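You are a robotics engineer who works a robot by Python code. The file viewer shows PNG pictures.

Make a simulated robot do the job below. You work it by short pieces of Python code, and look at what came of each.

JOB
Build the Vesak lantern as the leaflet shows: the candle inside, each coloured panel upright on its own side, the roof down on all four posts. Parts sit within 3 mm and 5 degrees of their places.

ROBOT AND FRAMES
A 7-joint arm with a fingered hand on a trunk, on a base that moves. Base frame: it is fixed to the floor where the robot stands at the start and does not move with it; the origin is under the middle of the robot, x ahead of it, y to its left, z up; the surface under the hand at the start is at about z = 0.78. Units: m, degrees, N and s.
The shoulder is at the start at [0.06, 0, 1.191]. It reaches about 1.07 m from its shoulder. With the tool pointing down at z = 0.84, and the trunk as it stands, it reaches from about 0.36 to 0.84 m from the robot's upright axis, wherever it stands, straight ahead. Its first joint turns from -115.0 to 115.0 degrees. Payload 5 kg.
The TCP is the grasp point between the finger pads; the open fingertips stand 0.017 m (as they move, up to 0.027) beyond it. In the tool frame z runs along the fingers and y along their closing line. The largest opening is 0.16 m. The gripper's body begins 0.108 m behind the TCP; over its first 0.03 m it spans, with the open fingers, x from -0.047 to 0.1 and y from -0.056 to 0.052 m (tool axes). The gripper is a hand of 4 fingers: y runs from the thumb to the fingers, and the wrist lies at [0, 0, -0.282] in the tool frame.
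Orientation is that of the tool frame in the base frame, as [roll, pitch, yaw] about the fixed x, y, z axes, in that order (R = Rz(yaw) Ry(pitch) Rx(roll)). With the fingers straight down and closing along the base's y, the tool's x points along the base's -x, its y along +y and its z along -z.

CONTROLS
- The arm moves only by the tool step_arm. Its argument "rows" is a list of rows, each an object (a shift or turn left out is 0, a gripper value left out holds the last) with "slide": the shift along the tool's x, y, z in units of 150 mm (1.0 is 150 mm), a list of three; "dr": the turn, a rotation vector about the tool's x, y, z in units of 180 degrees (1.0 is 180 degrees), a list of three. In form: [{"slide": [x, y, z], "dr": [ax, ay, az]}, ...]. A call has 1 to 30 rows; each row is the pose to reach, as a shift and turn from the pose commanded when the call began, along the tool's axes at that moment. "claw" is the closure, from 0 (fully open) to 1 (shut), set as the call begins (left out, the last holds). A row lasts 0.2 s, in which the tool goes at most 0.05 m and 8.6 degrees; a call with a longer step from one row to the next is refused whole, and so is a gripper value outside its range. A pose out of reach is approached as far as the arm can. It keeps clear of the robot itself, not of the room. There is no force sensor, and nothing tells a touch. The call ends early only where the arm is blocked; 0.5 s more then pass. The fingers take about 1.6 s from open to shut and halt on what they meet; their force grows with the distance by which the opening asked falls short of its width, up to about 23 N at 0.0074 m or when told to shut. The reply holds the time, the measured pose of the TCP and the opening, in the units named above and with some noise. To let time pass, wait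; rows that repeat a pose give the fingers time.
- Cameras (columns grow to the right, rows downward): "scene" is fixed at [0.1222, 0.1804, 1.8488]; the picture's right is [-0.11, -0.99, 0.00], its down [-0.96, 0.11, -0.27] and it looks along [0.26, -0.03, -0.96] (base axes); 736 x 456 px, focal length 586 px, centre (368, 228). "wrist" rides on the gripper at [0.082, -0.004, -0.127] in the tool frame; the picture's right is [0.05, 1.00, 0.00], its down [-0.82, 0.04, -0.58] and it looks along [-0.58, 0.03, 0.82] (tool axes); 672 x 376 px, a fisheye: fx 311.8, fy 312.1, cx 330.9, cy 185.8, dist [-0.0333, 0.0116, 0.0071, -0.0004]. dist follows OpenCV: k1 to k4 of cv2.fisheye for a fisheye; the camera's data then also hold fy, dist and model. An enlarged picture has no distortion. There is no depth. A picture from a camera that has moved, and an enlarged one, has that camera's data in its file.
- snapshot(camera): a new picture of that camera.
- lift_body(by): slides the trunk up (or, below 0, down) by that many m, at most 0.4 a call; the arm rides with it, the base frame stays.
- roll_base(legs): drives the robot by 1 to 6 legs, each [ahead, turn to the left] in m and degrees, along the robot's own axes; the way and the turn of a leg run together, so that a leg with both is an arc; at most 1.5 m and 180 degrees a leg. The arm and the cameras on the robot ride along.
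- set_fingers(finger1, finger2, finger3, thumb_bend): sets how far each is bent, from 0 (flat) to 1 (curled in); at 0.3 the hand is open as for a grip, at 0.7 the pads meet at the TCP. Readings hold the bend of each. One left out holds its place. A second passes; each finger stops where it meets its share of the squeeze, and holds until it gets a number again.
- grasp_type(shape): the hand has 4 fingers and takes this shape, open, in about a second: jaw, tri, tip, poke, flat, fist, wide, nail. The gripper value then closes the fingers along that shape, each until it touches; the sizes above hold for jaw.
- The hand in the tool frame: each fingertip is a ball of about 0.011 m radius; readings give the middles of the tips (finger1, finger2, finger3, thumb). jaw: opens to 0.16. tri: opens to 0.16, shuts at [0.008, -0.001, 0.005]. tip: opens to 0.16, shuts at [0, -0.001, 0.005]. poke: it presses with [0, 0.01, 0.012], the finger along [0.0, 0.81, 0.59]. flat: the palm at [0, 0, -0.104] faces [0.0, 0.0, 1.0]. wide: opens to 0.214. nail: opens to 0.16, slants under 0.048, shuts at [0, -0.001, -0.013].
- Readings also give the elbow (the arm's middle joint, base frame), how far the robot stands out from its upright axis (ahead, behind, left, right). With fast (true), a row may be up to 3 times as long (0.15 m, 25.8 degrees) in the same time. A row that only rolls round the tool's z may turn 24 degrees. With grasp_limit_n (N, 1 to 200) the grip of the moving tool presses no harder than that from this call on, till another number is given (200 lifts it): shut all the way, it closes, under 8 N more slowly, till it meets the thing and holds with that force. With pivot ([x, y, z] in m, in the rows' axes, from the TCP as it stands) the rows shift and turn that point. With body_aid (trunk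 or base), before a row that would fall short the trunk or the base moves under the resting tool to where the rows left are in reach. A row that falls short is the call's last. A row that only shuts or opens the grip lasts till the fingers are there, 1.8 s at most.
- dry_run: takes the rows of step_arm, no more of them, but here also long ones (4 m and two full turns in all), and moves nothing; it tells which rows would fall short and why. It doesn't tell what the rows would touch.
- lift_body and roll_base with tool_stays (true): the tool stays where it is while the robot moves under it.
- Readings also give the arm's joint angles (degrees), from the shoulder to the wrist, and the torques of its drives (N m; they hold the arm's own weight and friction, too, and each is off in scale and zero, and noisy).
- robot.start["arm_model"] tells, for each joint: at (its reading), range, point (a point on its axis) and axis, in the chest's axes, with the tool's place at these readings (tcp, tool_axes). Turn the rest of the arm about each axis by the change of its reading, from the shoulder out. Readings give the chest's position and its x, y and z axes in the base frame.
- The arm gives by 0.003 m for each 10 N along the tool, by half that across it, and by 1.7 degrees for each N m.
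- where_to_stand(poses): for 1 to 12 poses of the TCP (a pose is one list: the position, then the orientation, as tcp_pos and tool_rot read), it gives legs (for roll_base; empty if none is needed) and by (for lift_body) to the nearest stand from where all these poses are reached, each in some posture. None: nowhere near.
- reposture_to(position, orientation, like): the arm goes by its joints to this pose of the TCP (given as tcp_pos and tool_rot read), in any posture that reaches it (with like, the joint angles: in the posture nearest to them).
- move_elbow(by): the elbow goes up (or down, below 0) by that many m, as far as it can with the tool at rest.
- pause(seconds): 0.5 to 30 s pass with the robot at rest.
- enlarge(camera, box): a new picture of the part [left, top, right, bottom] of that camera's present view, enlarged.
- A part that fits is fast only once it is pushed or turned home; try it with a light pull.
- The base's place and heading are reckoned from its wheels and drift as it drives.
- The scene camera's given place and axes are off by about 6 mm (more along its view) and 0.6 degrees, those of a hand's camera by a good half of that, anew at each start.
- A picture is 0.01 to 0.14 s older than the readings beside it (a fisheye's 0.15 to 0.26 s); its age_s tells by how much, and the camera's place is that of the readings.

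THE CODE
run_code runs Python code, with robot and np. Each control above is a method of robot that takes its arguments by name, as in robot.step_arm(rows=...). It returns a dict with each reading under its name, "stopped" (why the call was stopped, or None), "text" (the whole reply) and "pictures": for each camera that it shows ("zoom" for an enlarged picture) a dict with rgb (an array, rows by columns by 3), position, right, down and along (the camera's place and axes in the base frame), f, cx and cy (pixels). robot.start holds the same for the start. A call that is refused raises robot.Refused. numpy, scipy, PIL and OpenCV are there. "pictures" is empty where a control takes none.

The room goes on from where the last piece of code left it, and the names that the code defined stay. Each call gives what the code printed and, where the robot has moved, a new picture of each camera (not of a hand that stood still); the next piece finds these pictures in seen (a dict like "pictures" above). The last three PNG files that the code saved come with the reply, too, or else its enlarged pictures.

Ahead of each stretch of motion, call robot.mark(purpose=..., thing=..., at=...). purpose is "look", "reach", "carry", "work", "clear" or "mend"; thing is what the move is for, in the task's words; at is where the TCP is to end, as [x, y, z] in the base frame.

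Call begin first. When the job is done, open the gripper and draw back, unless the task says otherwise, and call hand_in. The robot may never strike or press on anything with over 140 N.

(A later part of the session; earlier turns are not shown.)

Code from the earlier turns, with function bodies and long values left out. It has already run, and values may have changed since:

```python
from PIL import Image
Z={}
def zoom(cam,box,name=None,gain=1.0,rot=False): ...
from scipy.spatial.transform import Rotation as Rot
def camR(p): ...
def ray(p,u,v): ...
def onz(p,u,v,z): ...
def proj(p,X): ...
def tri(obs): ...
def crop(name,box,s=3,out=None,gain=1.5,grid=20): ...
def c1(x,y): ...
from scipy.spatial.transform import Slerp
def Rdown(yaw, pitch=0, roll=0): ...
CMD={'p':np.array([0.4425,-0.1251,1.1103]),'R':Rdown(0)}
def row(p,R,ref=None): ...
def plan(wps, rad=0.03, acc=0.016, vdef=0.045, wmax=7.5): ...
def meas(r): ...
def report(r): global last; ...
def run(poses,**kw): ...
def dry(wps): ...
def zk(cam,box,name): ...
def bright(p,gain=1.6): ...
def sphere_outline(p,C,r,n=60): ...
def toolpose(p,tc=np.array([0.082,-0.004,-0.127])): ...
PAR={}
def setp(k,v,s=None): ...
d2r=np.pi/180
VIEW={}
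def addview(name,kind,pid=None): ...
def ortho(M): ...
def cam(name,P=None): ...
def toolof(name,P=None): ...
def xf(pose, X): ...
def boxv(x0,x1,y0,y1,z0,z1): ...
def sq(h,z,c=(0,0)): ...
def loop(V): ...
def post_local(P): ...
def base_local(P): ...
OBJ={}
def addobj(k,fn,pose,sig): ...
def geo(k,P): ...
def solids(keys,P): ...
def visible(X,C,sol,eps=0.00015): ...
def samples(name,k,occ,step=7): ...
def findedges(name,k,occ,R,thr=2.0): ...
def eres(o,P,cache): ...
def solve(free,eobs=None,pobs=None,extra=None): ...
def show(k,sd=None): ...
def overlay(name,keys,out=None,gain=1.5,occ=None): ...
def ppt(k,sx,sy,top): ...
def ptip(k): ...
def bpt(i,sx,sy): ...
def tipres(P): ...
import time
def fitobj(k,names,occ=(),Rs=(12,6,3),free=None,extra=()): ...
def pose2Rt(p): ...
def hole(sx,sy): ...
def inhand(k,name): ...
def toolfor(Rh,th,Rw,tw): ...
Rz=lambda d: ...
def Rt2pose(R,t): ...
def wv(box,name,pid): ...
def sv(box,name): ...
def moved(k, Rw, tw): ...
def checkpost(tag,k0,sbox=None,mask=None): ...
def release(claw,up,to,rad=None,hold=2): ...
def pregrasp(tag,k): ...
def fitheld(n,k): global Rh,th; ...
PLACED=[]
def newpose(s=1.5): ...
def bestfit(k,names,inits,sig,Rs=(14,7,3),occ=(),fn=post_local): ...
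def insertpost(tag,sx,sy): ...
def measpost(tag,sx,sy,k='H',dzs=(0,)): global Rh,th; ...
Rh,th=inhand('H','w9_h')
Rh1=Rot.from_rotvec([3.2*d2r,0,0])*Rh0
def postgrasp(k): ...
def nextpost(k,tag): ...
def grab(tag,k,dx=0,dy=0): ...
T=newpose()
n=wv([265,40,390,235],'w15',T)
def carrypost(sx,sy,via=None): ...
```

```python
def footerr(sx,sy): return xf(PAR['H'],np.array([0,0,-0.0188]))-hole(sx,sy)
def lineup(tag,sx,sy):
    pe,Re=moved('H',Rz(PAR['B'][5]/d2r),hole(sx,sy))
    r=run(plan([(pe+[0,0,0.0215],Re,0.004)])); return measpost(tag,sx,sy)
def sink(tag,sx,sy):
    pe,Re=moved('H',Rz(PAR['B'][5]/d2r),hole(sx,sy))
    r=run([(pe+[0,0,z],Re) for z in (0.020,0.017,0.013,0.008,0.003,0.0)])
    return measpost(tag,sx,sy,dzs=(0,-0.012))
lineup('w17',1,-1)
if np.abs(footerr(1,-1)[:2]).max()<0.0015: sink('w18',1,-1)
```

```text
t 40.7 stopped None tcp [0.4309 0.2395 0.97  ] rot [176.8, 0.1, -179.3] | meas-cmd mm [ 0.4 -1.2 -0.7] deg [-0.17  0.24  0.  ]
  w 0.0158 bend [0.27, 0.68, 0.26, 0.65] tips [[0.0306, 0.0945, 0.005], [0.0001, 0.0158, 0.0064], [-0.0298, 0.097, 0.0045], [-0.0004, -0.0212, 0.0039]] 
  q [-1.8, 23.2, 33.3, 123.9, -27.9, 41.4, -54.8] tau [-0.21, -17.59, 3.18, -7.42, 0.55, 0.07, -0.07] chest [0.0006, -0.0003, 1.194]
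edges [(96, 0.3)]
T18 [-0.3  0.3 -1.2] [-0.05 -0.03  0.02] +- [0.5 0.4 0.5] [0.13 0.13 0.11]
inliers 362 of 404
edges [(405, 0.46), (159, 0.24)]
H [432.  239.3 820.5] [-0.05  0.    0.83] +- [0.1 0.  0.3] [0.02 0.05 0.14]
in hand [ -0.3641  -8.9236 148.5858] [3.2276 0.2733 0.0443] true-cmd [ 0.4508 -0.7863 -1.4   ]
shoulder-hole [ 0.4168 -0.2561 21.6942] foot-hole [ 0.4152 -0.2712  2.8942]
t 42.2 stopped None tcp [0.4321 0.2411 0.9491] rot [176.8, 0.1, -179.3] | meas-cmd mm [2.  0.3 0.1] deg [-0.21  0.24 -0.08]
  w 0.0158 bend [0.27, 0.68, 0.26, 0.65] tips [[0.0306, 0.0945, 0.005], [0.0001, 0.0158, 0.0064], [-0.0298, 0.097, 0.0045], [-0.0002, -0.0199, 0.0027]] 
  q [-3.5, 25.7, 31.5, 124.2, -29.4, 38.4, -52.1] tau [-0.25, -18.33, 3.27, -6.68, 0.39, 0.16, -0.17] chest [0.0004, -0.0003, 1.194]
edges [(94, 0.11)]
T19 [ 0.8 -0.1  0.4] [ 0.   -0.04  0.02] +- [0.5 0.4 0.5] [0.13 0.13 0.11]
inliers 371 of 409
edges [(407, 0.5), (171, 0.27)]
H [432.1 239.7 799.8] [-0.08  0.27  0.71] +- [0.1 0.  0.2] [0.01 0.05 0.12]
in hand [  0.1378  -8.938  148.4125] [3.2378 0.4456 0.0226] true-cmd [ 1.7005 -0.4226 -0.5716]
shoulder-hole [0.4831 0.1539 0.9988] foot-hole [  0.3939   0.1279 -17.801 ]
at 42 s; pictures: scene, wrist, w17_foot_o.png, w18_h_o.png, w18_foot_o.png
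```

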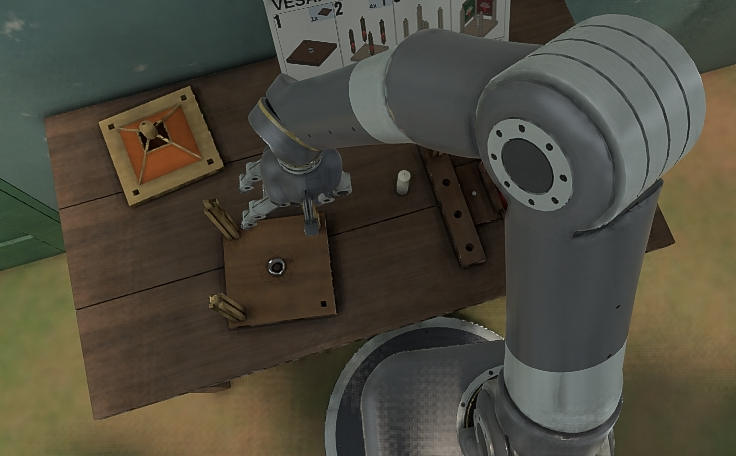

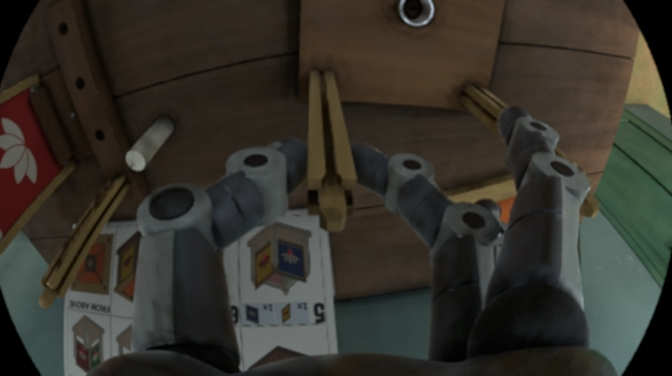

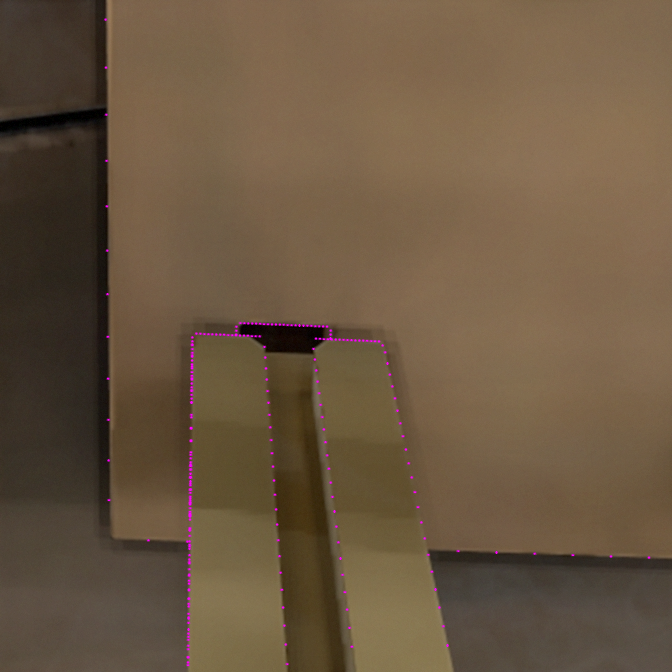

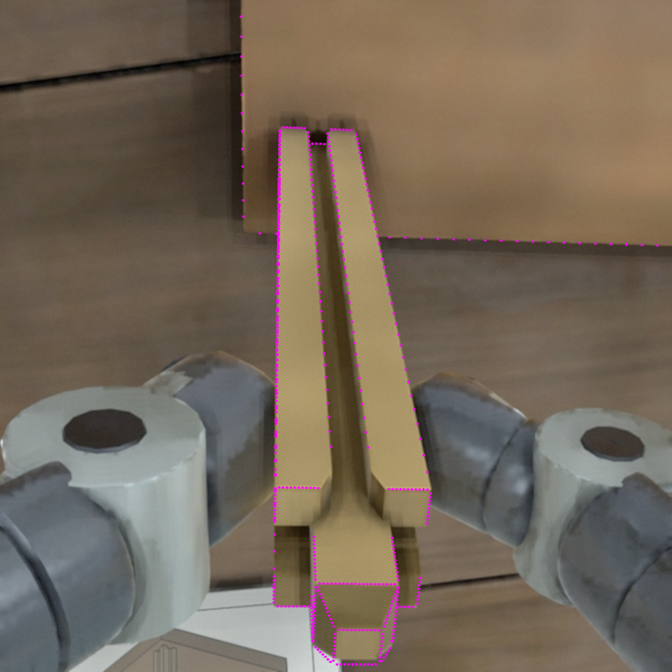

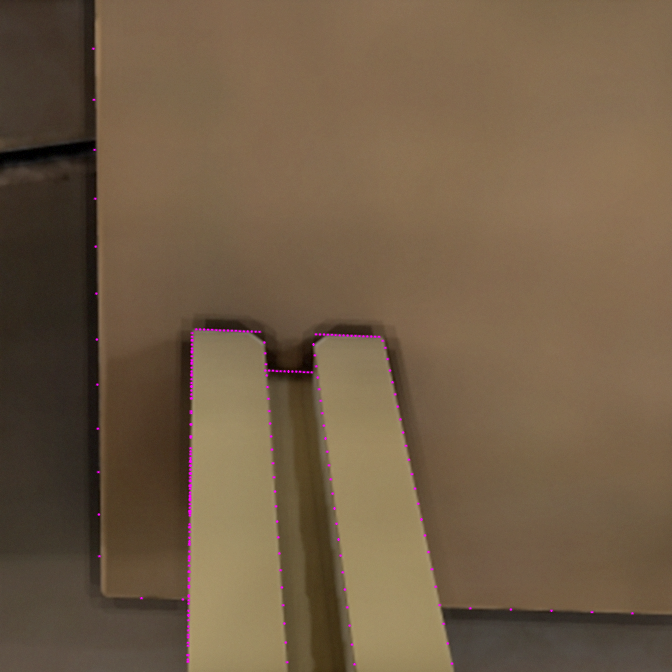

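```python
def letgo(thing,z,claw,press=0.0007):
    c=CMD['p'].copy();R0=CMD['R']; top=np.r_[c[:2],z]
    robot.mark(purpose='clear',thing=thing,at=[float(x) for x in top])
    CMDp=c+[0,0,-press]
    return run([(CMDp,R0)]*2+plan([(top,R0,0.035)]),claw=claw)
addobj('Q3',post_local,np.r_[hole(1,-1)+[0,0,0.0007],0,0,PAR['B'][5]],[.001,.001,.001,.02,.02,.05]); PLACED.append('Q3')
th1=np.array([0,-0.0005,0.005])-Rh1.apply([0,0,0.145])
letgo('post',1.025,0.68)
g,Rg=postgrasp('P1'); robot.mark(purpose='reach',thing='post',at=[float(x) for x in g])
c=CMD['p'].copy()
r=run(plan([(np.r_[g[:2],1.04],Rg),(g+[0,0,0.004],Rg,0.025),(g,Rg,0.003)],rad=[0.035,0.001]))
eo=pregrasp('w19','P1')
```

```text
t 45.0 stopped None tcp [0.4304 0.2386 1.0256] rot [176.8, 0.3, -179.3] | meas-cmd mm [ 0.3 -2.2  0.6] deg [-0.21  0.04 -0.08]
  w 0.051 bend [0.01, 0.57, 0.02, 0.57] tips [[0.0312, 0.1242, -0.0135], [0.0, 0.0365, 0.0059], [-0.0304, 0.1247, -0.015], [-0.0006, -0.0382, 0.0044]] 
  q [2.0, 16.6, 37.0, 122.2, -23.9, 49.9, -62.3] tau [-0.3, -15.08, 2.16, -8.77, 0.45, 0.27, -0.16] chest [0.0004, -0.0003, 1.194]
t 48.0 stopped None tcp [ 0.5506 -0.0032  0.9488] rot [176.8, 0.1, -169.7] | meas-cmd mm [ 1.7  0.1 -1.8] deg [ 0.02 -0.1  -0.  ]
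  w 0.0514 bend [0.01, 0.57, 0.02, 0.57] tips [[0.0312, 0.1242, -0.0135], [0.0, 0.0365, 0.0059], [-0.0304, 0.1247, -0.015], [-0.0006, -0.0382, 0.0044]] 
  q [25.4, 31.4, 27.8, 113.5, -29.1, 46.5, -100.3] tau [-0.72, -21.67, 3.36, -7.2, 0.48, 0.23, -0.12] chest [0.0005, -0.0005, 1.1936]
edges [(406, 0.56)]
true-cmd [ 1.8214 -0.9916 -1.7407] post in tool [0.673  0.2997 4.3044]
at 48 s; pictures: scene, wrist, w19_o.png
```

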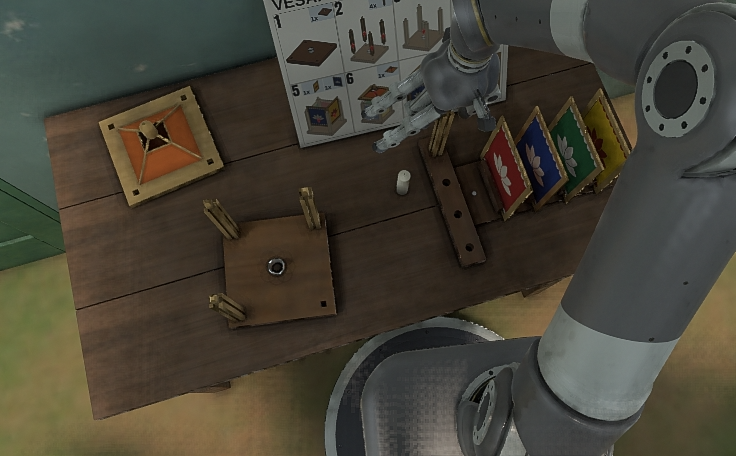

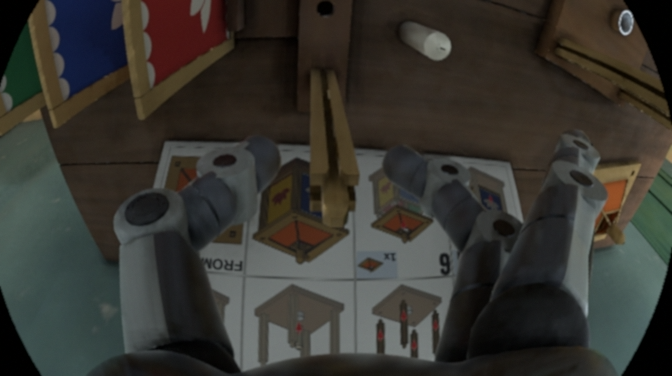

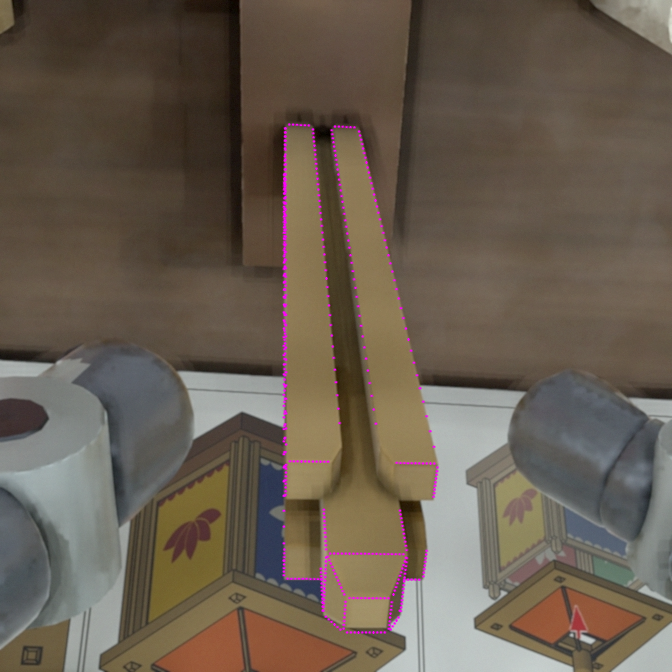

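```python
zk('wrist',[385,5,470,75],'w19_candle'); addview('w19_candle','w',VIEW['w19'][1])
zk('scene',[470,85,650,230],'s19_panels'); addview('s19_panels','s'); zk('scene',[380,155,430,210],'s19_candle'); addview('s19_candle','s')
grab('w20','P1')
if abs(th[0])<0.004 and last['gripper_width']<0.018:
    r=carrypost(-1,-1,via=[(0.40,0.01,1.01),(0.29,0.15,1.01)])
    T21,eob,eoh=measpost('w21',-1,-1)
```

```text
t 50.3 stopped None tcp [ 0.5503 -0.0029  0.9488] rot [176.8, 0.1, -169.7] | meas-cmd mm [ 1.4  0.4 -1.8] deg [ 0.02 -0.1  -0.  ]
  w 0.0164 bend [0.12, 0.68, 0.14, 0.65] tips [[0.03, 0.1116, -0.0041], [0.0004, 0.015, 0.0062], [-0.0301, 0.1101, -0.004], [0.0, -0.0222, 0.0042]] 
  q [25.4, 31.3, 27.8, 113.5, -29.1, 46.5, -100.3] tau [-0.34, -21.07, 3.68, -7.85, 0.49, 0.31, -0.14] chest [0.0004, -0.0004, 1.1936]
inliers 236
H [550.3  -3.4 801.5] [ 0.98 -0.31  9.75] +- [0.1 0.1 0.3] [0.04 0.07 0.21]
P1 [550.   -4.  799.6] [-0.05  0.01 10.3 ] 
in hand [ -0.1048  -7.2864 147.2251] [ 2.3597 -0.3683  0.5503]
t 53.0 stopped None tcp [0.322  0.1119 1.0106] rot [177.3, -0.3, -172.9] | meas-cmd mm [  39.6 -126.4   37.4] deg [ 0.34 -0.03  5.62]
  w 0.0163 bend [0.25, 0.68, 0.27, 0.65] tips [[0.0302, 0.0964, 0.0043], [0.0004, 0.015, 0.0062], [-0.0296, 0.0949, 0.0041], [0.0, -0.0222, 0.0042]] 
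  q [24.2, -5.1, 43.6, 146.8, -0.7, 43.0, -97.2] tau [-0.17, -5.58, -0.54, -7.94, 0.56, 0.35, -0.1] chest [-0.0005, 0.0006, 1.1934]
edges [(116, 0.48)]
T22 [-0.4  0.1 -1.2] [-0.15  0.04 -0.02] +- [0.5 0.5 0.8] [0.11 0.12 0.11]
inliers 281 of 330
edges [(329, 0.32), (136, 0.53)]
H [321.2 110.1 861.5] [0.18 0.2  6.06] +- [0.1 0.  0.3] [0.02 0.06 0.2 ]
in hand [  0.338   -7.4124 147.3868] [ 2.427  -0.0834  0.9105] true-cmd [  39.7163 -127.5345   35.8686]
shoulder-hole [  39.6315 -127.0431   62.6976] foot-hole [  39.5667 -126.9829   43.8978]
at 53 s; pictures: scene, wrist, w20_o.png, w21_h_o.png, w21_foot_o.png
```

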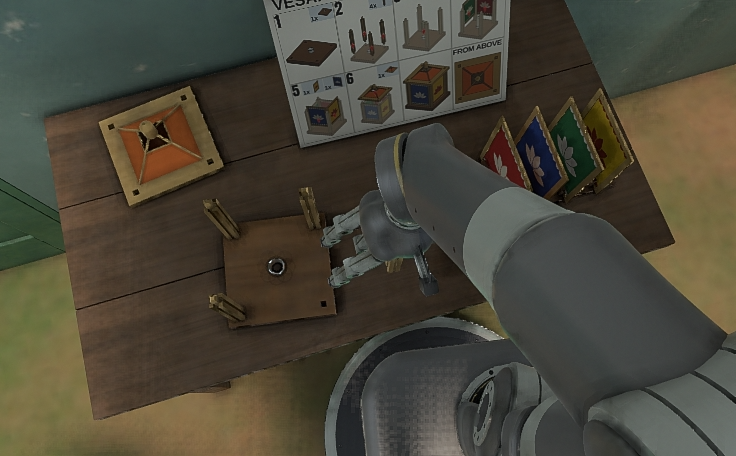

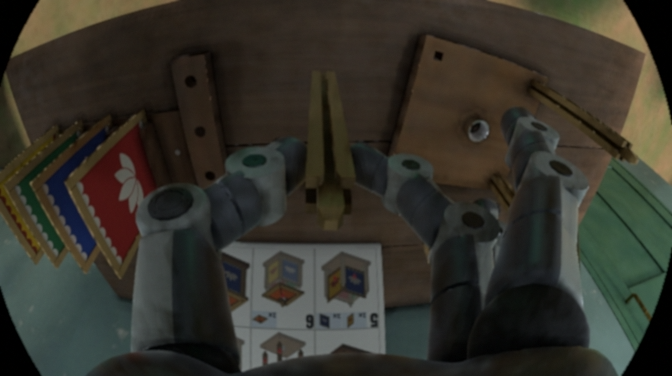

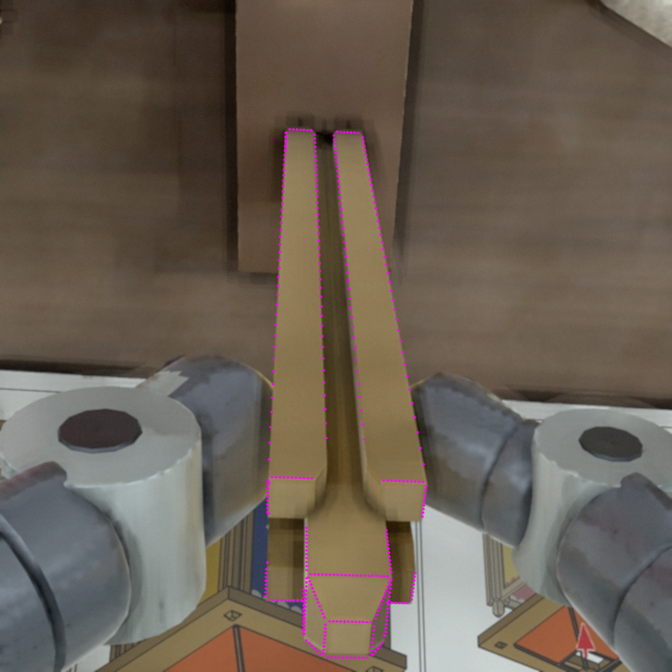

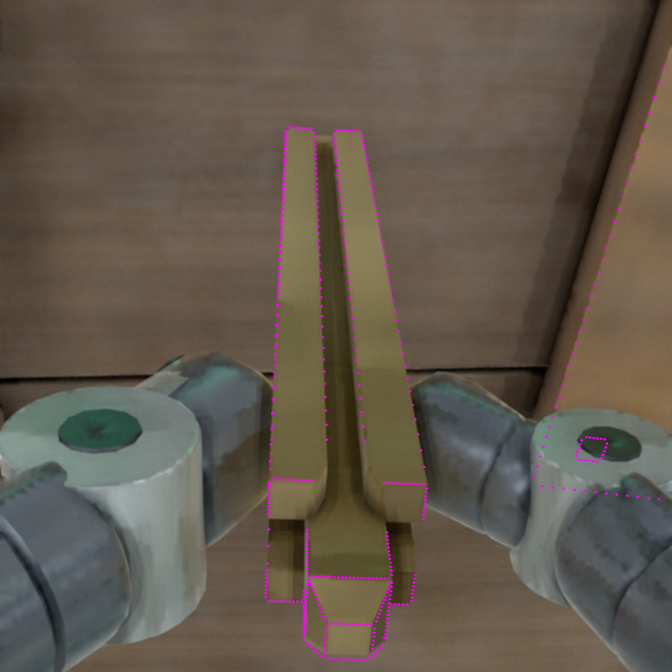

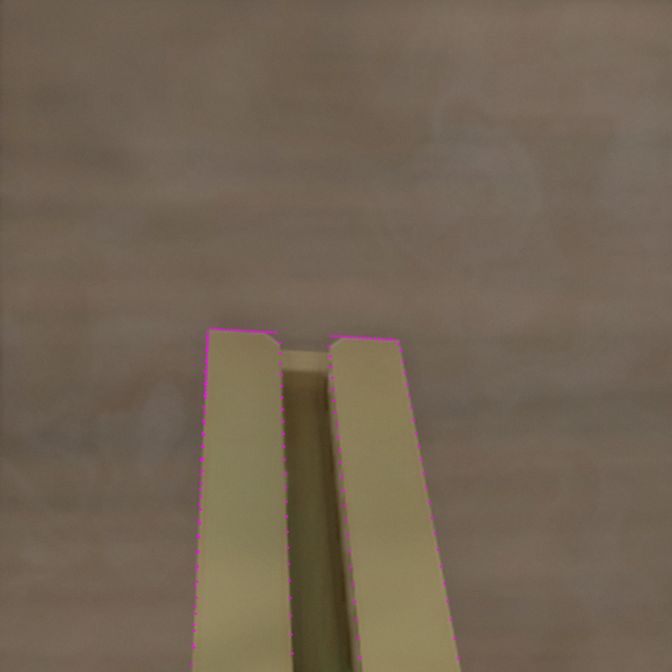

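```python
print(last['text'])
def resync():
    p,R=meas(last); CMD['p']=p-np.array([0.0004,0,-0.0008]); CMD['R']=R
def safe(poses,**kw):
    txt=robot.dry_run(rows=[row(*q) for q in poses[:30]])['text']
    if 'every row is in reach' not in txt: raise RuntimeError(txt)
    r=run(poses,**kw)
    if np.linalg.norm(np.array(r['tcp_pos'])-CMD['p'])>0.008: raise RuntimeError(r['text'])
    return r
resync()
p1,R1=toolfor(Rh,th,Rz(PAR['B'][5]/d2r),hole(-1,-1)+[0,0,0.027])
r=safe(plan([(p1+[0,0,0.035],R1),(p1+[0,0,0.004],R1,0.015),(p1,R1,0.003)],rad=[0.025,0.001]))
T22,eob,eoh=measpost('w22',-1,-1)
```

```text
time_s: 53.0
tcp_pos: [0.322, 0.1119, 1.0106]
tool_rot: [177.3, -0.3, -172.9]
gripper_width: 0.0163
shape: tip
bend: [0.25, 0.68, 0.27, 0.65]
fingertips: [[0.0302, 0.0964, 0.0043], [0.0004, 0.015, 0.0062], [-0.0296, 0.0949, 0.0041], [0.0, -0.0222, 0.0042]]
joint angles: [24.2, -5.1, 43.6, 146.8, -0.7, 43.0, -97.2]
joint torques: [-0.17, -5.58, -0.54, -7.94, 0.56, 0.35, -0.1]
elbow: [0.0671, 0.026, 1.5793]
out of reach, approached as far as the arm can: row 11 (row 11: joint 4 at its end (1 is at the shoulder); short by 0.02 m and 0.0 degrees)
joints allow a turn about the tool's z of: [290.0, -70.0]
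trunk travel left (down, up): [-0.8, 0.19]
robot x, y, heading: [0.0031, 0.0016, -0.1]
stands out: [0.385, 0.302, 0.345, 0.345]
chest position: [-0.0005, 0.0006, 1.1934]
chest axes: [[1.0, -0.0001, -0.0004], [0.0001, 1.0, 0.0003], [0.0004, -0.0003, 1.0]]
t 55.3 stopped None tcp [0.2822 0.2389 0.9726] rot [177.4, -0.5, -178.6] | meas-cmd mm [ 0.1  0.6 -0.8] deg [ 0.16  0.44 -0.44]
  w 0.0163 bend [0.25, 0.68, 0.27, 0.65] tips [[0.0302, 0.0964, 0.0043], [0.0004, 0.015, 0.0062], [-0.0296, 0.0949, 0.0041], [0.0, -0.0222, 0.0042]] 
  q [7.8, 12.0, 55.5, 142.8, -24.4, 34.3, -39.9] tau [0.05, -9.54, 1.54, -6.31, 0.45, 0.08, -0.15] chest [-0.001, 0.001, 1.1936]
edges [(120, 0.41)]
T23 [-0.8  0.2 -1.7] [-0.1   0.07 -0.04] +- [0.4 0.4 0.5] [0.13 0.12 0.09]
inliers 301 of 355
edges [(350, 0.43), (153, 0.56)]
H [281.6 238.5 822.9] [0.11 0.46 0.34] +- [0.1 0.  0.3] [0.02 0.05 0.17]
in hand [  0.1743  -7.7053 147.5404] [ 2.5247 -0.033   1.1265] true-cmd [ 0.9236  1.104  -2.6825]
shoulder-hole [ 0.0335  1.358  24.153 ] foot-hole [-0.118   1.3934  5.3537]
at 55 s; pictures: scene, wrist, w22_h_o.png, w22_foot_o.png
```

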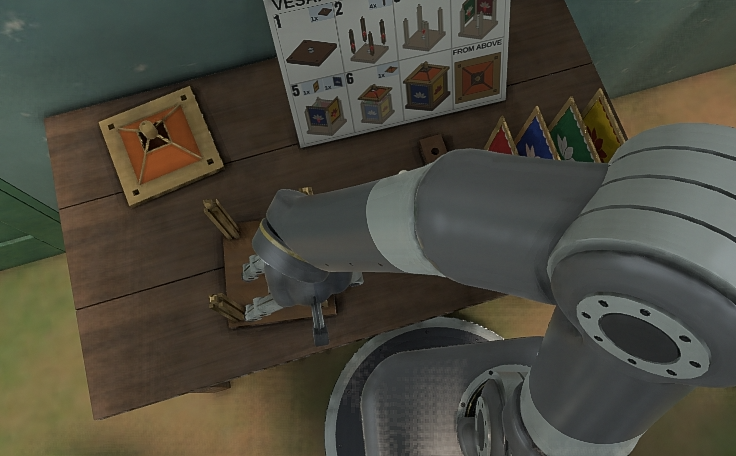

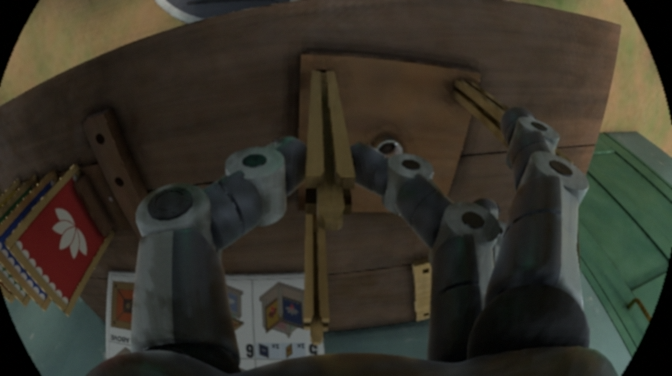

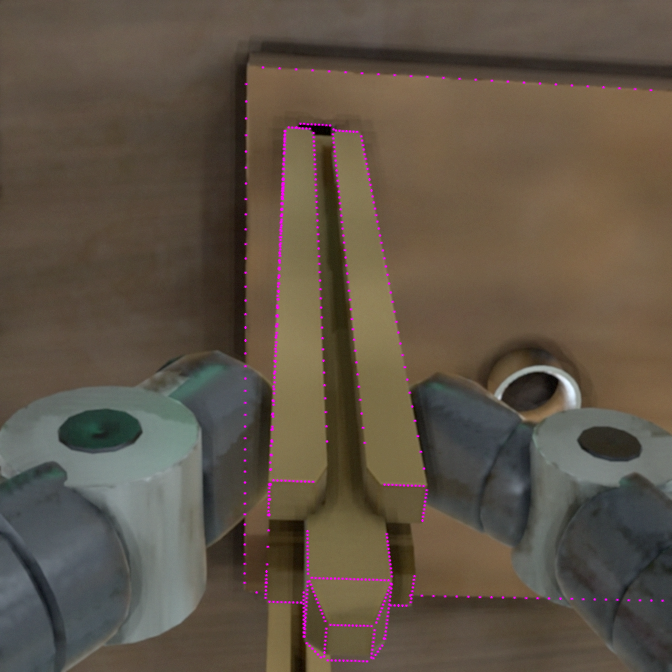

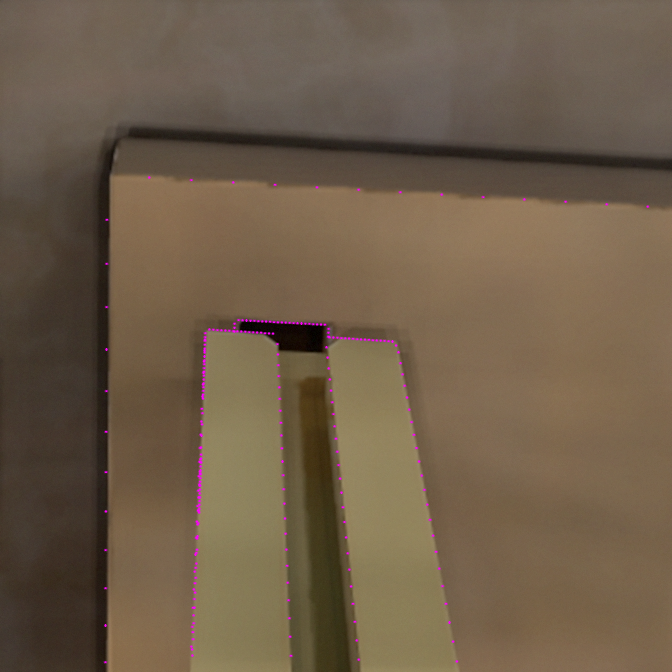

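```python
lineup('w23',-1,-1)
if np.abs(footerr(-1,-1)[:2]).max()<0.0015: sink('w24',-1,-1)
```

```text
t 56.2 stopped None tcp [0.28   0.2382 0.9699] rot [177.4, 0.4, -178.1] | meas-cmd mm [-0.8  1.  -0.8] deg [ 0.3   0.01 -0.52]
  w 0.0154 bend [0.27, 0.68, 0.27, 0.65] tips [[0.0302, 0.095, 0.0042], [0.0004, 0.015, 0.0062], [-0.0296, 0.0949, 0.0041], [0.0004, -0.0215, 0.0025]] 
  q [7.0, 11.6, 54.9, 143.6, -25.3, 33.0, -38.5] tau [-0.49, -8.5, 1.68, -6.78, 0.36, 0.18, -0.13] chest [-0.001, 0.0011, 1.1936]
edges [(122, 0.39)]
T24 [-1.2 -0.4 -0.8] [-0.05  0.06 -0.03] +- [0.4 0.4 0.5] [0.13 0.12 0.09]
inliers 325 of 402
edges [(401, 0.43), (167, 0.47)]
H [282.2 233.8 819.7] [-0.81 -0.29  1.45] +- [0.1 0.  0.3] [0.02 0.06 0.14]
in hand [  0.2949  -9.4367 147.9852] [3.3899 0.1148 0.593 ] true-cmd [ 0.5467 -0.6442 -2.7443]
shoulder-hole [ 0.5823 -3.3245 20.9116] foot-hole [ 0.6768 -3.5916  2.1137]
at 56 s; pictures: scene, wrist, w23_h_o.png, w23_foot_o.png
```

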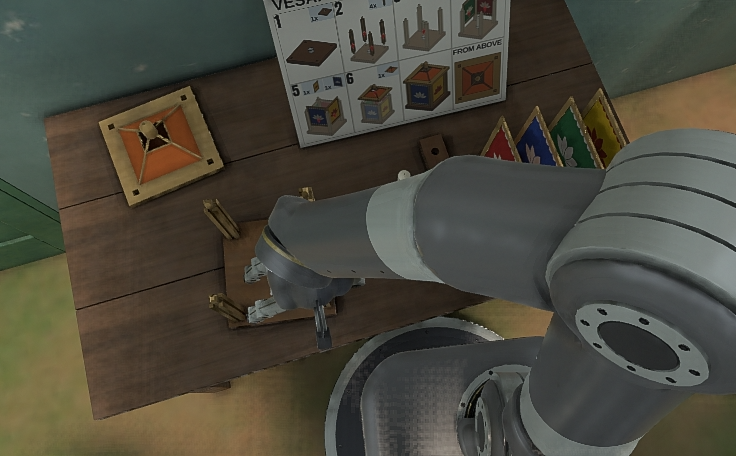

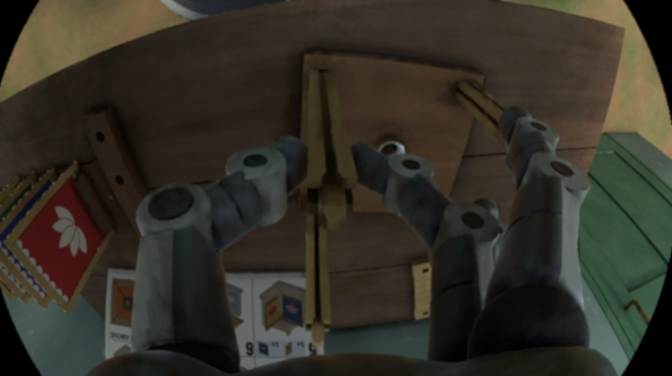

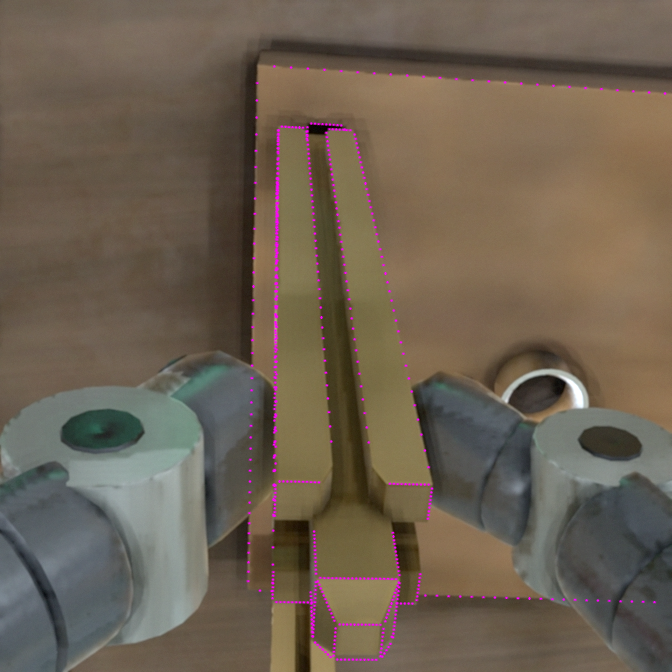

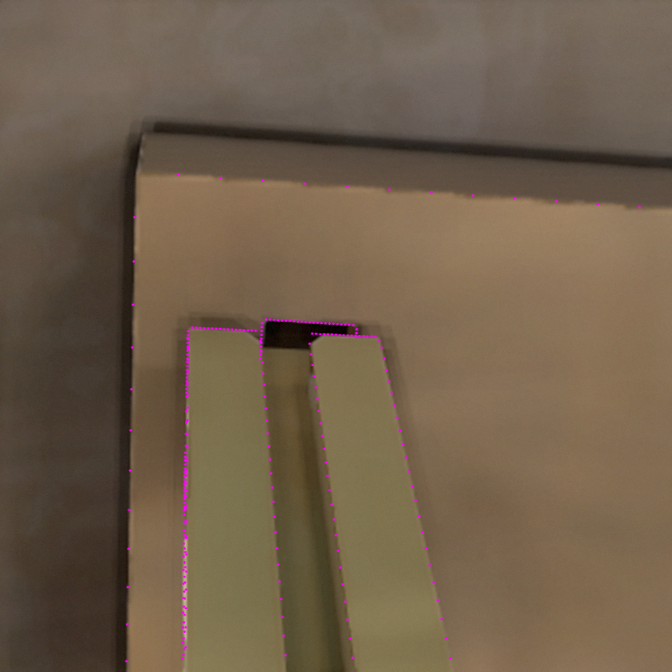

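```python
pe,Re=moved('H',Rz(PAR['B'][5]/d2r),hole(-1,-1))
r=run(plan([(pe+[0.0003,-0.0007,0.021],Re,0.004)])); measpost('w24',-1,-1)
if np.abs(footerr(-1,-1)[:2]).max()<0.0016:
    e=footerr(-1,-1); pe,Re=moved('H',Rz(PAR['B'][5]/d2r),hole(-1,-1)+np.r_[e[:2]*0.6,0])
    r=run([(pe+[0,0,z],Re) for z in (0.019,0.016,0.012,0.008,0.003,0.0)])
    measpost('w25',-1,-1,dzs=(0,-0.012))
```

```text
t 56.7 stopped None tcp [0.2829 0.2389 0.9687] rot [176.8, 0.0, -178.6] | meas-cmd mm [ 1.6  1.2 -2.1] deg [ 0.07  0.14 -0.5 ]
  w 0.0154 bend [0.27, 0.68, 0.27, 0.65] tips [[0.0302, 0.095, 0.0042], [0.0004, 0.015, 0.0062], [-0.0296, 0.0949, 0.0041], [0.0004, -0.0215, 0.0025]] 
  q [7.7, 11.9, 55.1, 143.4, -24.5, 32.8, -39.1] tau [-0.13, -8.85, 2.01, -6.81, 0.49, 0.0, -0.15] chest [-0.0007, 0.0009, 1.1936]
edges [(107, 0.92)]
T25 [-0.6 -0.9 -1.5] [-0.15  0.    0.13] +- [0.4 0.5 0.6] [0.13 0.12 0.11]
inliers 296 of 394
edges [(394, 0.47), (166, 0.51)]
H [282.5 233.9 820.4] [-0.74  0.04  0.92] +- [0.1 0.  0.3] [0.02 0.05 0.14]
in hand [  0.1856 -10.1964 147.7078] [3.7495 0.003  0.6538] true-cmd [ 1.4279 -1.3539 -2.3424]
shoulder-hole [ 0.9204 -3.2076 21.6588] foot-hole [ 0.9069 -3.4508  2.8604]
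at 57 s; pictures: scene, wrist, w24_h_o.png, w24_foot_o.png
```

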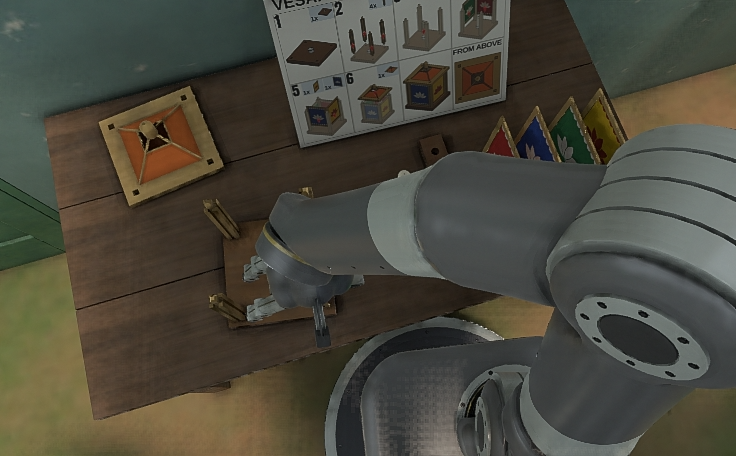

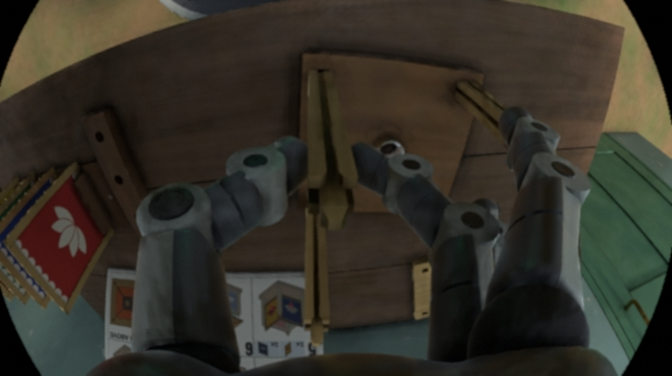

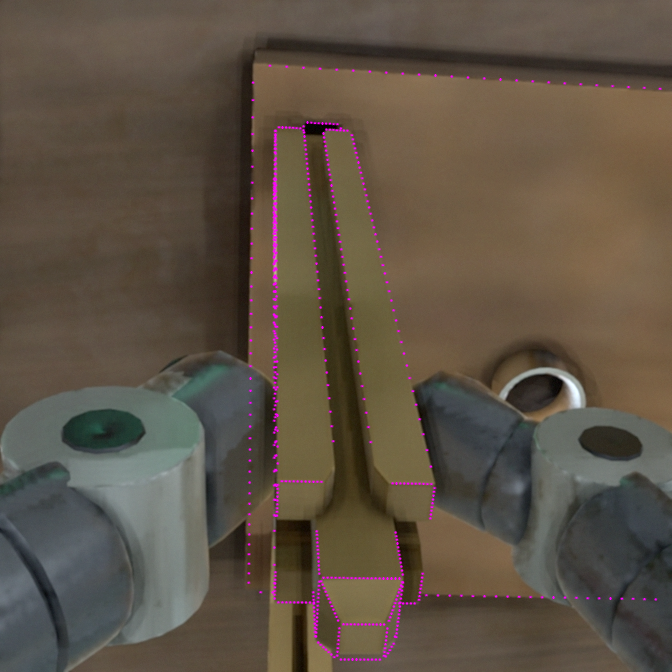

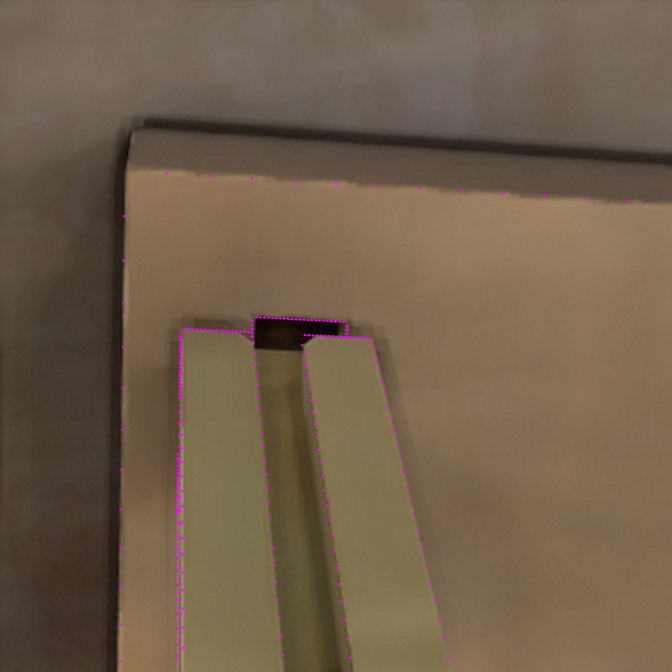

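```python
time.sleep(0.6)
print(Z['w24_h']['age_s'],Z['w24_h']['position'],Z['w24_b']['position'])
measpost('w25',-1,-1)
print(Z['w25_h']['age_s'],Z['w25_h']['position'])
```

```text
0.196 [0.2017 0.2242 1.0966] [0.2017 0.2242 1.0966]
edges [(103, 0.86)]
T26 [-0.6 -0.9 -1.5] [-0.15  0.    0.13] +- [0.4 0.5 0.6] [0.13 0.12 0.11]
inliers 303 of 395
edges [(396, 0.47), (165, 0.54)]
H [282.5 233.9 820.4] [-0.74  0.04  0.91] +- [0.1 0.  0.3] [0.02 0.05 0.14]
in hand [  0.1807 -10.1987 147.726 ] [3.7499 0.0044 0.6614] true-cmd [ 1.4173 -1.3325 -2.3584]
shoulder-hole [ 0.9222 -3.19   21.6244] foot-hole [ 0.909  -3.4336  2.826 ]
0.196 [0.2017 0.2242 1.0966]
at 57 s; pictures: w25_h_o.png, w25_foot_o.png
```

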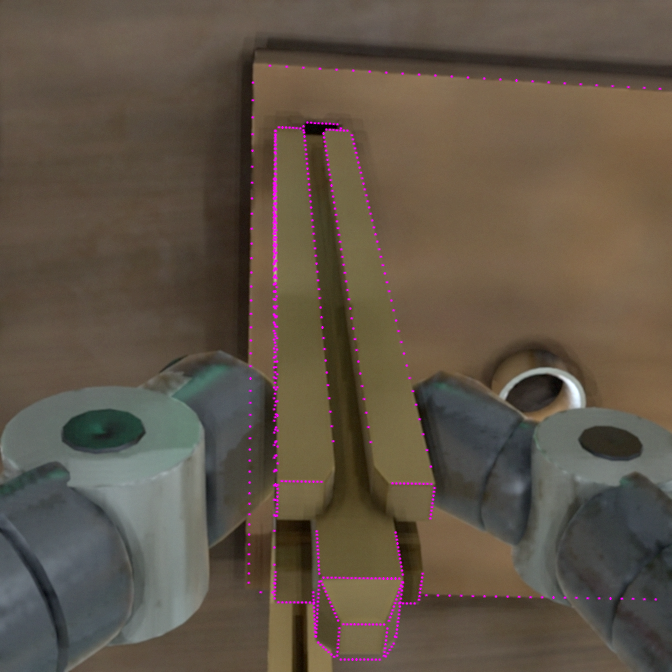

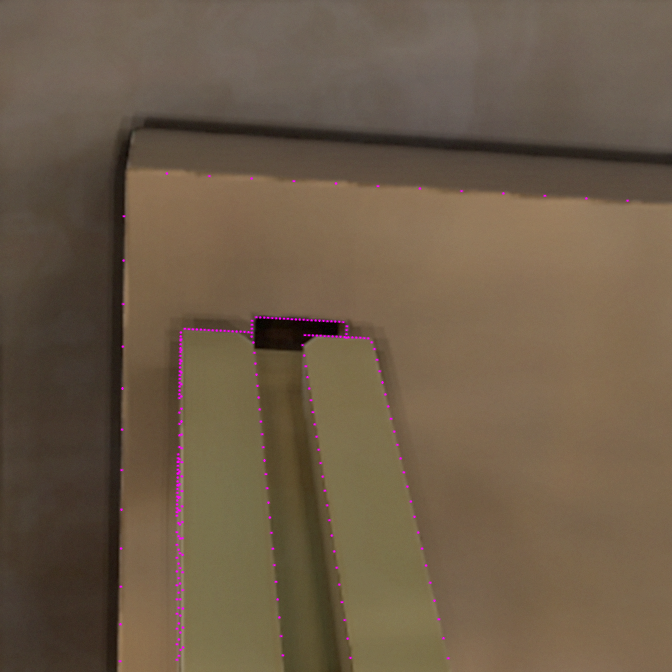

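```python
r=robot.pause(seconds=0.5); report(r)
measpost('w26',-1,-1)
if np.abs(footerr(-1,-1)[:2]).max()<0.0018:
    e=footerr(-1,-1); pe,Re=moved('H',Rz(PAR['B'][5]/d2r),hole(-1,-1))
    r=run([(pe+[0,0,z],Re) for z in (0.020,0.017,0.013,0.008,0.003,0.0)])
    measpost('w27',-1,-1,dzs=(0,-0.012))
```

```text
t 57.2 stopped None tcp [0.2814 0.2386 0.9709] rot [176.8, 0.0, -178.4] | meas-cmd mm [0.1 0.9 0.1] deg [ 0.07  0.14 -0.3 ]
  w 0.0154 bend [0.27, 0.68, 0.27, 0.65] tips [[0.0302, 0.095, 0.0042], [0.0004, 0.015, 0.0062], [-0.0296, 0.0949, 0.0041], [0.0004, -0.0215, 0.0025]] 
  q [7.8, 11.8, 55.3, 143.4, -24.2, 33.0, -39.3] tau [-0.19, -8.98, 1.82, -6.56, 0.37, 0.16, -0.14] chest [-0.0001, 0.0002, 1.1938]
edges [(116, 0.49)]
T27 [ 0.5  0.2 -2.2] [-0.1   0.04 -0.05] +- [0.4 0.5 0.5] [0.13 0.12 0.09]
inliers 308 of 397
edges [(396, 0.43), (169, 0.47)]
H [282.3 235.8 820.1] [-0.61 -0.04  0.85] +- [0.1 0.  0.3] [0.02 0.05 0.13]
in hand [  0.1468 -10.2346 147.5843] [ 3.7629 -0.0361  0.6053] true-cmd [ 1.1051  0.262  -2.8146]
shoulder-hole [ 0.7409 -1.2575 21.3019] foot-hole [ 0.7541 -1.4568  2.503 ]
t 58.7 stopped None tcp [0.2818 0.2399 0.9485] rot [176.4, 0.1, -178.4] | meas-cmd mm [ 1.1  2.6 -1. ] deg [-0.14  0.02 -0.37]
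  w 0.0154 bend [0.27, 0.68, 0.27, 0.65] tips [[0.0302, 0.095, 0.0042], [0.0004, 0.015, 0.0062], [-0.0296, 0.0949, 0.0041], [0.0004, -0.0215, 0.0025]] 
  q [2.4, 15.5, 49.6, 144.3, -29.9, 28.4, -32.1] tau [0.01, -10.22, 2.38, -4.79, 0.51, 0.17, -0.17] chest [0.0001, 0.0004, 1.1939]
edges [(115, 0.2)]
T28 [-0.3  0.4 -0.4] [-0.01  0.    0.03] +- [0.4 0.4 0.5] [0.13 0.12 0.1 ]
inliers 327 of 405
edges [(404, 0.47), (172, 0.44)]
H [282.2 237.2 799.4] [-0.08  0.17  0.99] +- [0.1 0.  0.2] [0.02 0.05 0.13]
in hand [  0.6528 -10.0524 148.0035] [3.6981 0.2608 0.5608] true-cmd [ 1.9108  0.5264 -1.7728]
shoulder-hole [0.6193 0.0734 0.6335] foot-hole [  0.5628   0.0475 -18.1664]
at 59 s; pictures: scene, wrist, w26_foot_o.png, w27_h_o.png, w27_foot_o.png
```

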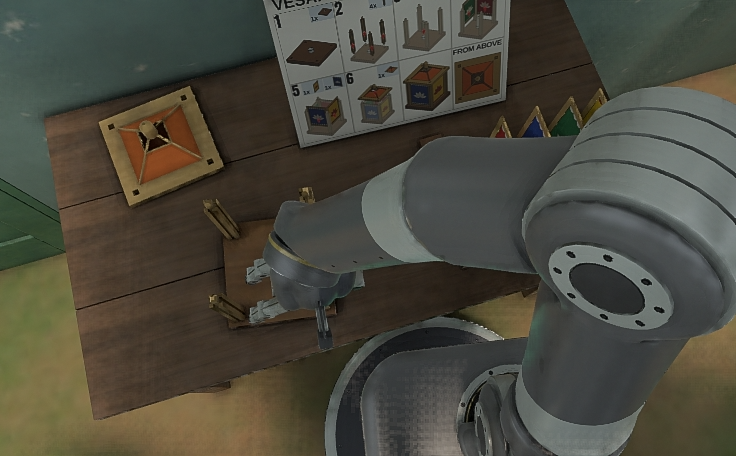

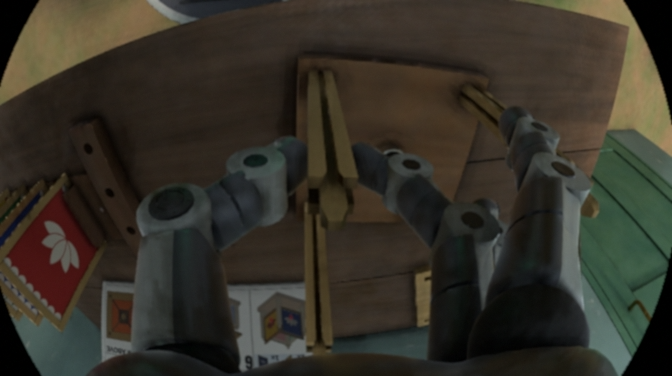

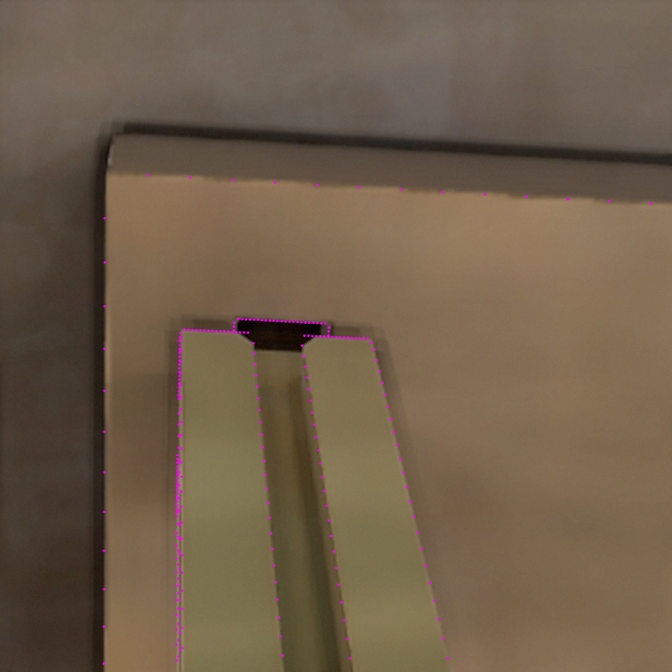

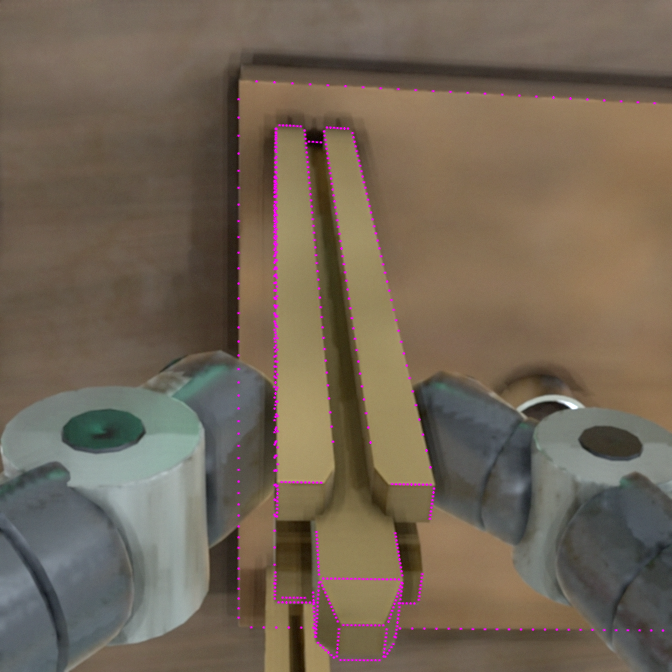

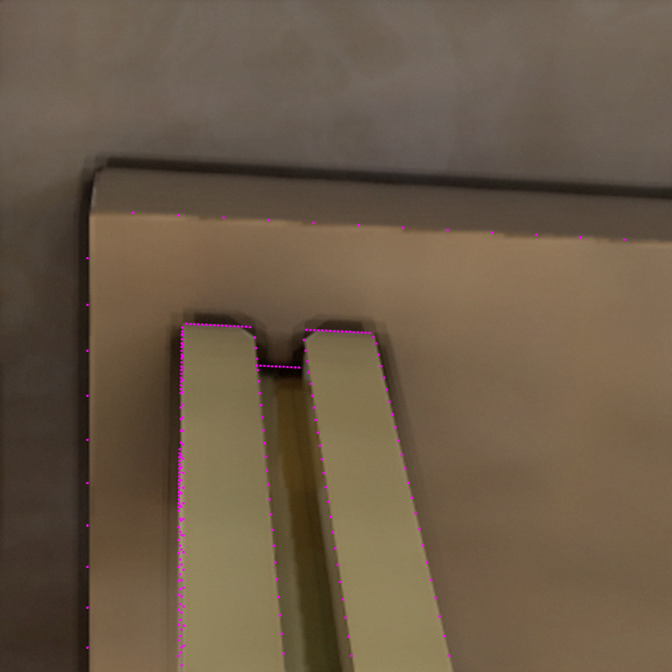

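```python
CMD['R']=Rot.from_rotvec(np.array([0.1,0.1,-0.48])*d2r)*CMD['R']; CMD['p']=CMD['p']+[0,0.0008,-0.0005]
addobj('Q4',post_local,np.r_[hole(-1,-1)+[0,0,0.0007],0,0,PAR['B'][5]],[.001,.001,.001,.02,.02,.05]); PLACED.append('Q4')
FILT={}
_samples=samples
def samples(name,k,occ,step=7):
    s=_samples(name,k,occ,step)
    if s is None or OBJ[k] not in FILT: return s
    ok=FILT[OBJ[k]](k,cam(name))[s[0]]
    return tuple(a[ok] for a in s)
def circ(r,z,n=24): t=np.arange(n)*2*np.pi/n; return np.c_[r*np.cos(t),r*np.sin(t),np.full(n,z)]
setp('cd',[0.0105,0.07,0.002],np.array([.002,.01,.002]))
NS=72
def candle_local(P):
    r,h,cb=P['cd']; a=circ(r,cb+0.002,NS); b=circ(r,h-0.002,NS)
    return list(zip(a,b))+loop(circ(r,h))+loop(circ(r,cb)),[np.r_[circ(r*0.99,cb),circ(r*0.99,h),circ(0.003,h+0.002)]]
def silfilt(k,c,n=48):
    R,t=pose2Rt(PAR[k]); v=R.inv().apply(c['position']-t); a=np.arctan2(v[1],v[0]); b=np.arccos(min(PAR['cd'][0]/np.hypot(v[0],v[1]),1))
    m=np.r_[np.zeros(NS,bool),np.ones(n,bool)]
    for s in (1,-1): m[int(round((a+s*b)/(2*np.pi)*NS))%NS]=True
    return m
FILT[candle_local]=silfilt
X,e=tri([(cam('w0_candle'),396,446),(cam('postsB'),39,25),(cam('w1_p321'),575,160)]); print(X,e)
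setp('cd',[0.0105,X[2]-0.779,0.0],np.array([.002,.01,1e-5]))
addobj('C',candle_local,[X[0],X[1],0.779,0,0,0],[.005,.005,.002,1e-5,1e-5,1e-5])
cv=['w0_candle','w1_candle','w19_candle','s19_candle']
sd,eo=fitobj('C',cv,Rs=(10,5,3),free=['C','cd']); show('C',sd); show('cd',sd)
Image.fromarray(np.hstack([overlay(n,['C'],'') for n in cv[:3]])).save('c.png')
setp('ud',[0.0155,0.0125,0.018],np.array([.003,.003,.005]))
def cup_local(P):
    ro,ri,h=P['ud']; return loop(circ(ro,h))+loop(circ(ri,h)),[boxv(-.001,.001,-.001,.001,-.01,-.009)]
addobj('U',cup_local,PAR['B'].copy(),[.001,.001,1e-5,1e-5,1e-5,1e-5])
sd,eo=fitobj('U',['w3_b','base2','wbase','w16_b'],Rs=(3,2.5,2),free=['U','ud']); show('U',sd); show('ud',sd); show('B')
overlay('w3_b',['U']); overlay('base2',['U'])
```

```text
[0.4871 0.0678 0.8528] [0.04, 0.17, 0.15]
edges [(133, 2.37), (147, 0.36), (166, 0.66), (67, 1.83)]
C [486.5  67.3 779.8] [-0.  0. -0.] +- [0.  0.  0.1] [0. 0. 0.]
cd [11.02 74.05  0.  ] +- [0.01 0.09 0.01]
edges [(62, 0.36), (47, 0.13), (17, 0.67), (55, 0.51)]
U [355.3 313.3 798.8] [0.   0.   0.92] +- [0. 0. 0.] [0. 0. 0.]
ud [14.98 13.15 17.64] +- [0.04 0.04 0.14]
B [355.4 313.3 798.8] [0.   0.   0.92]
at 59 s; pictures: w3_b_o.png, base2_o.png
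```

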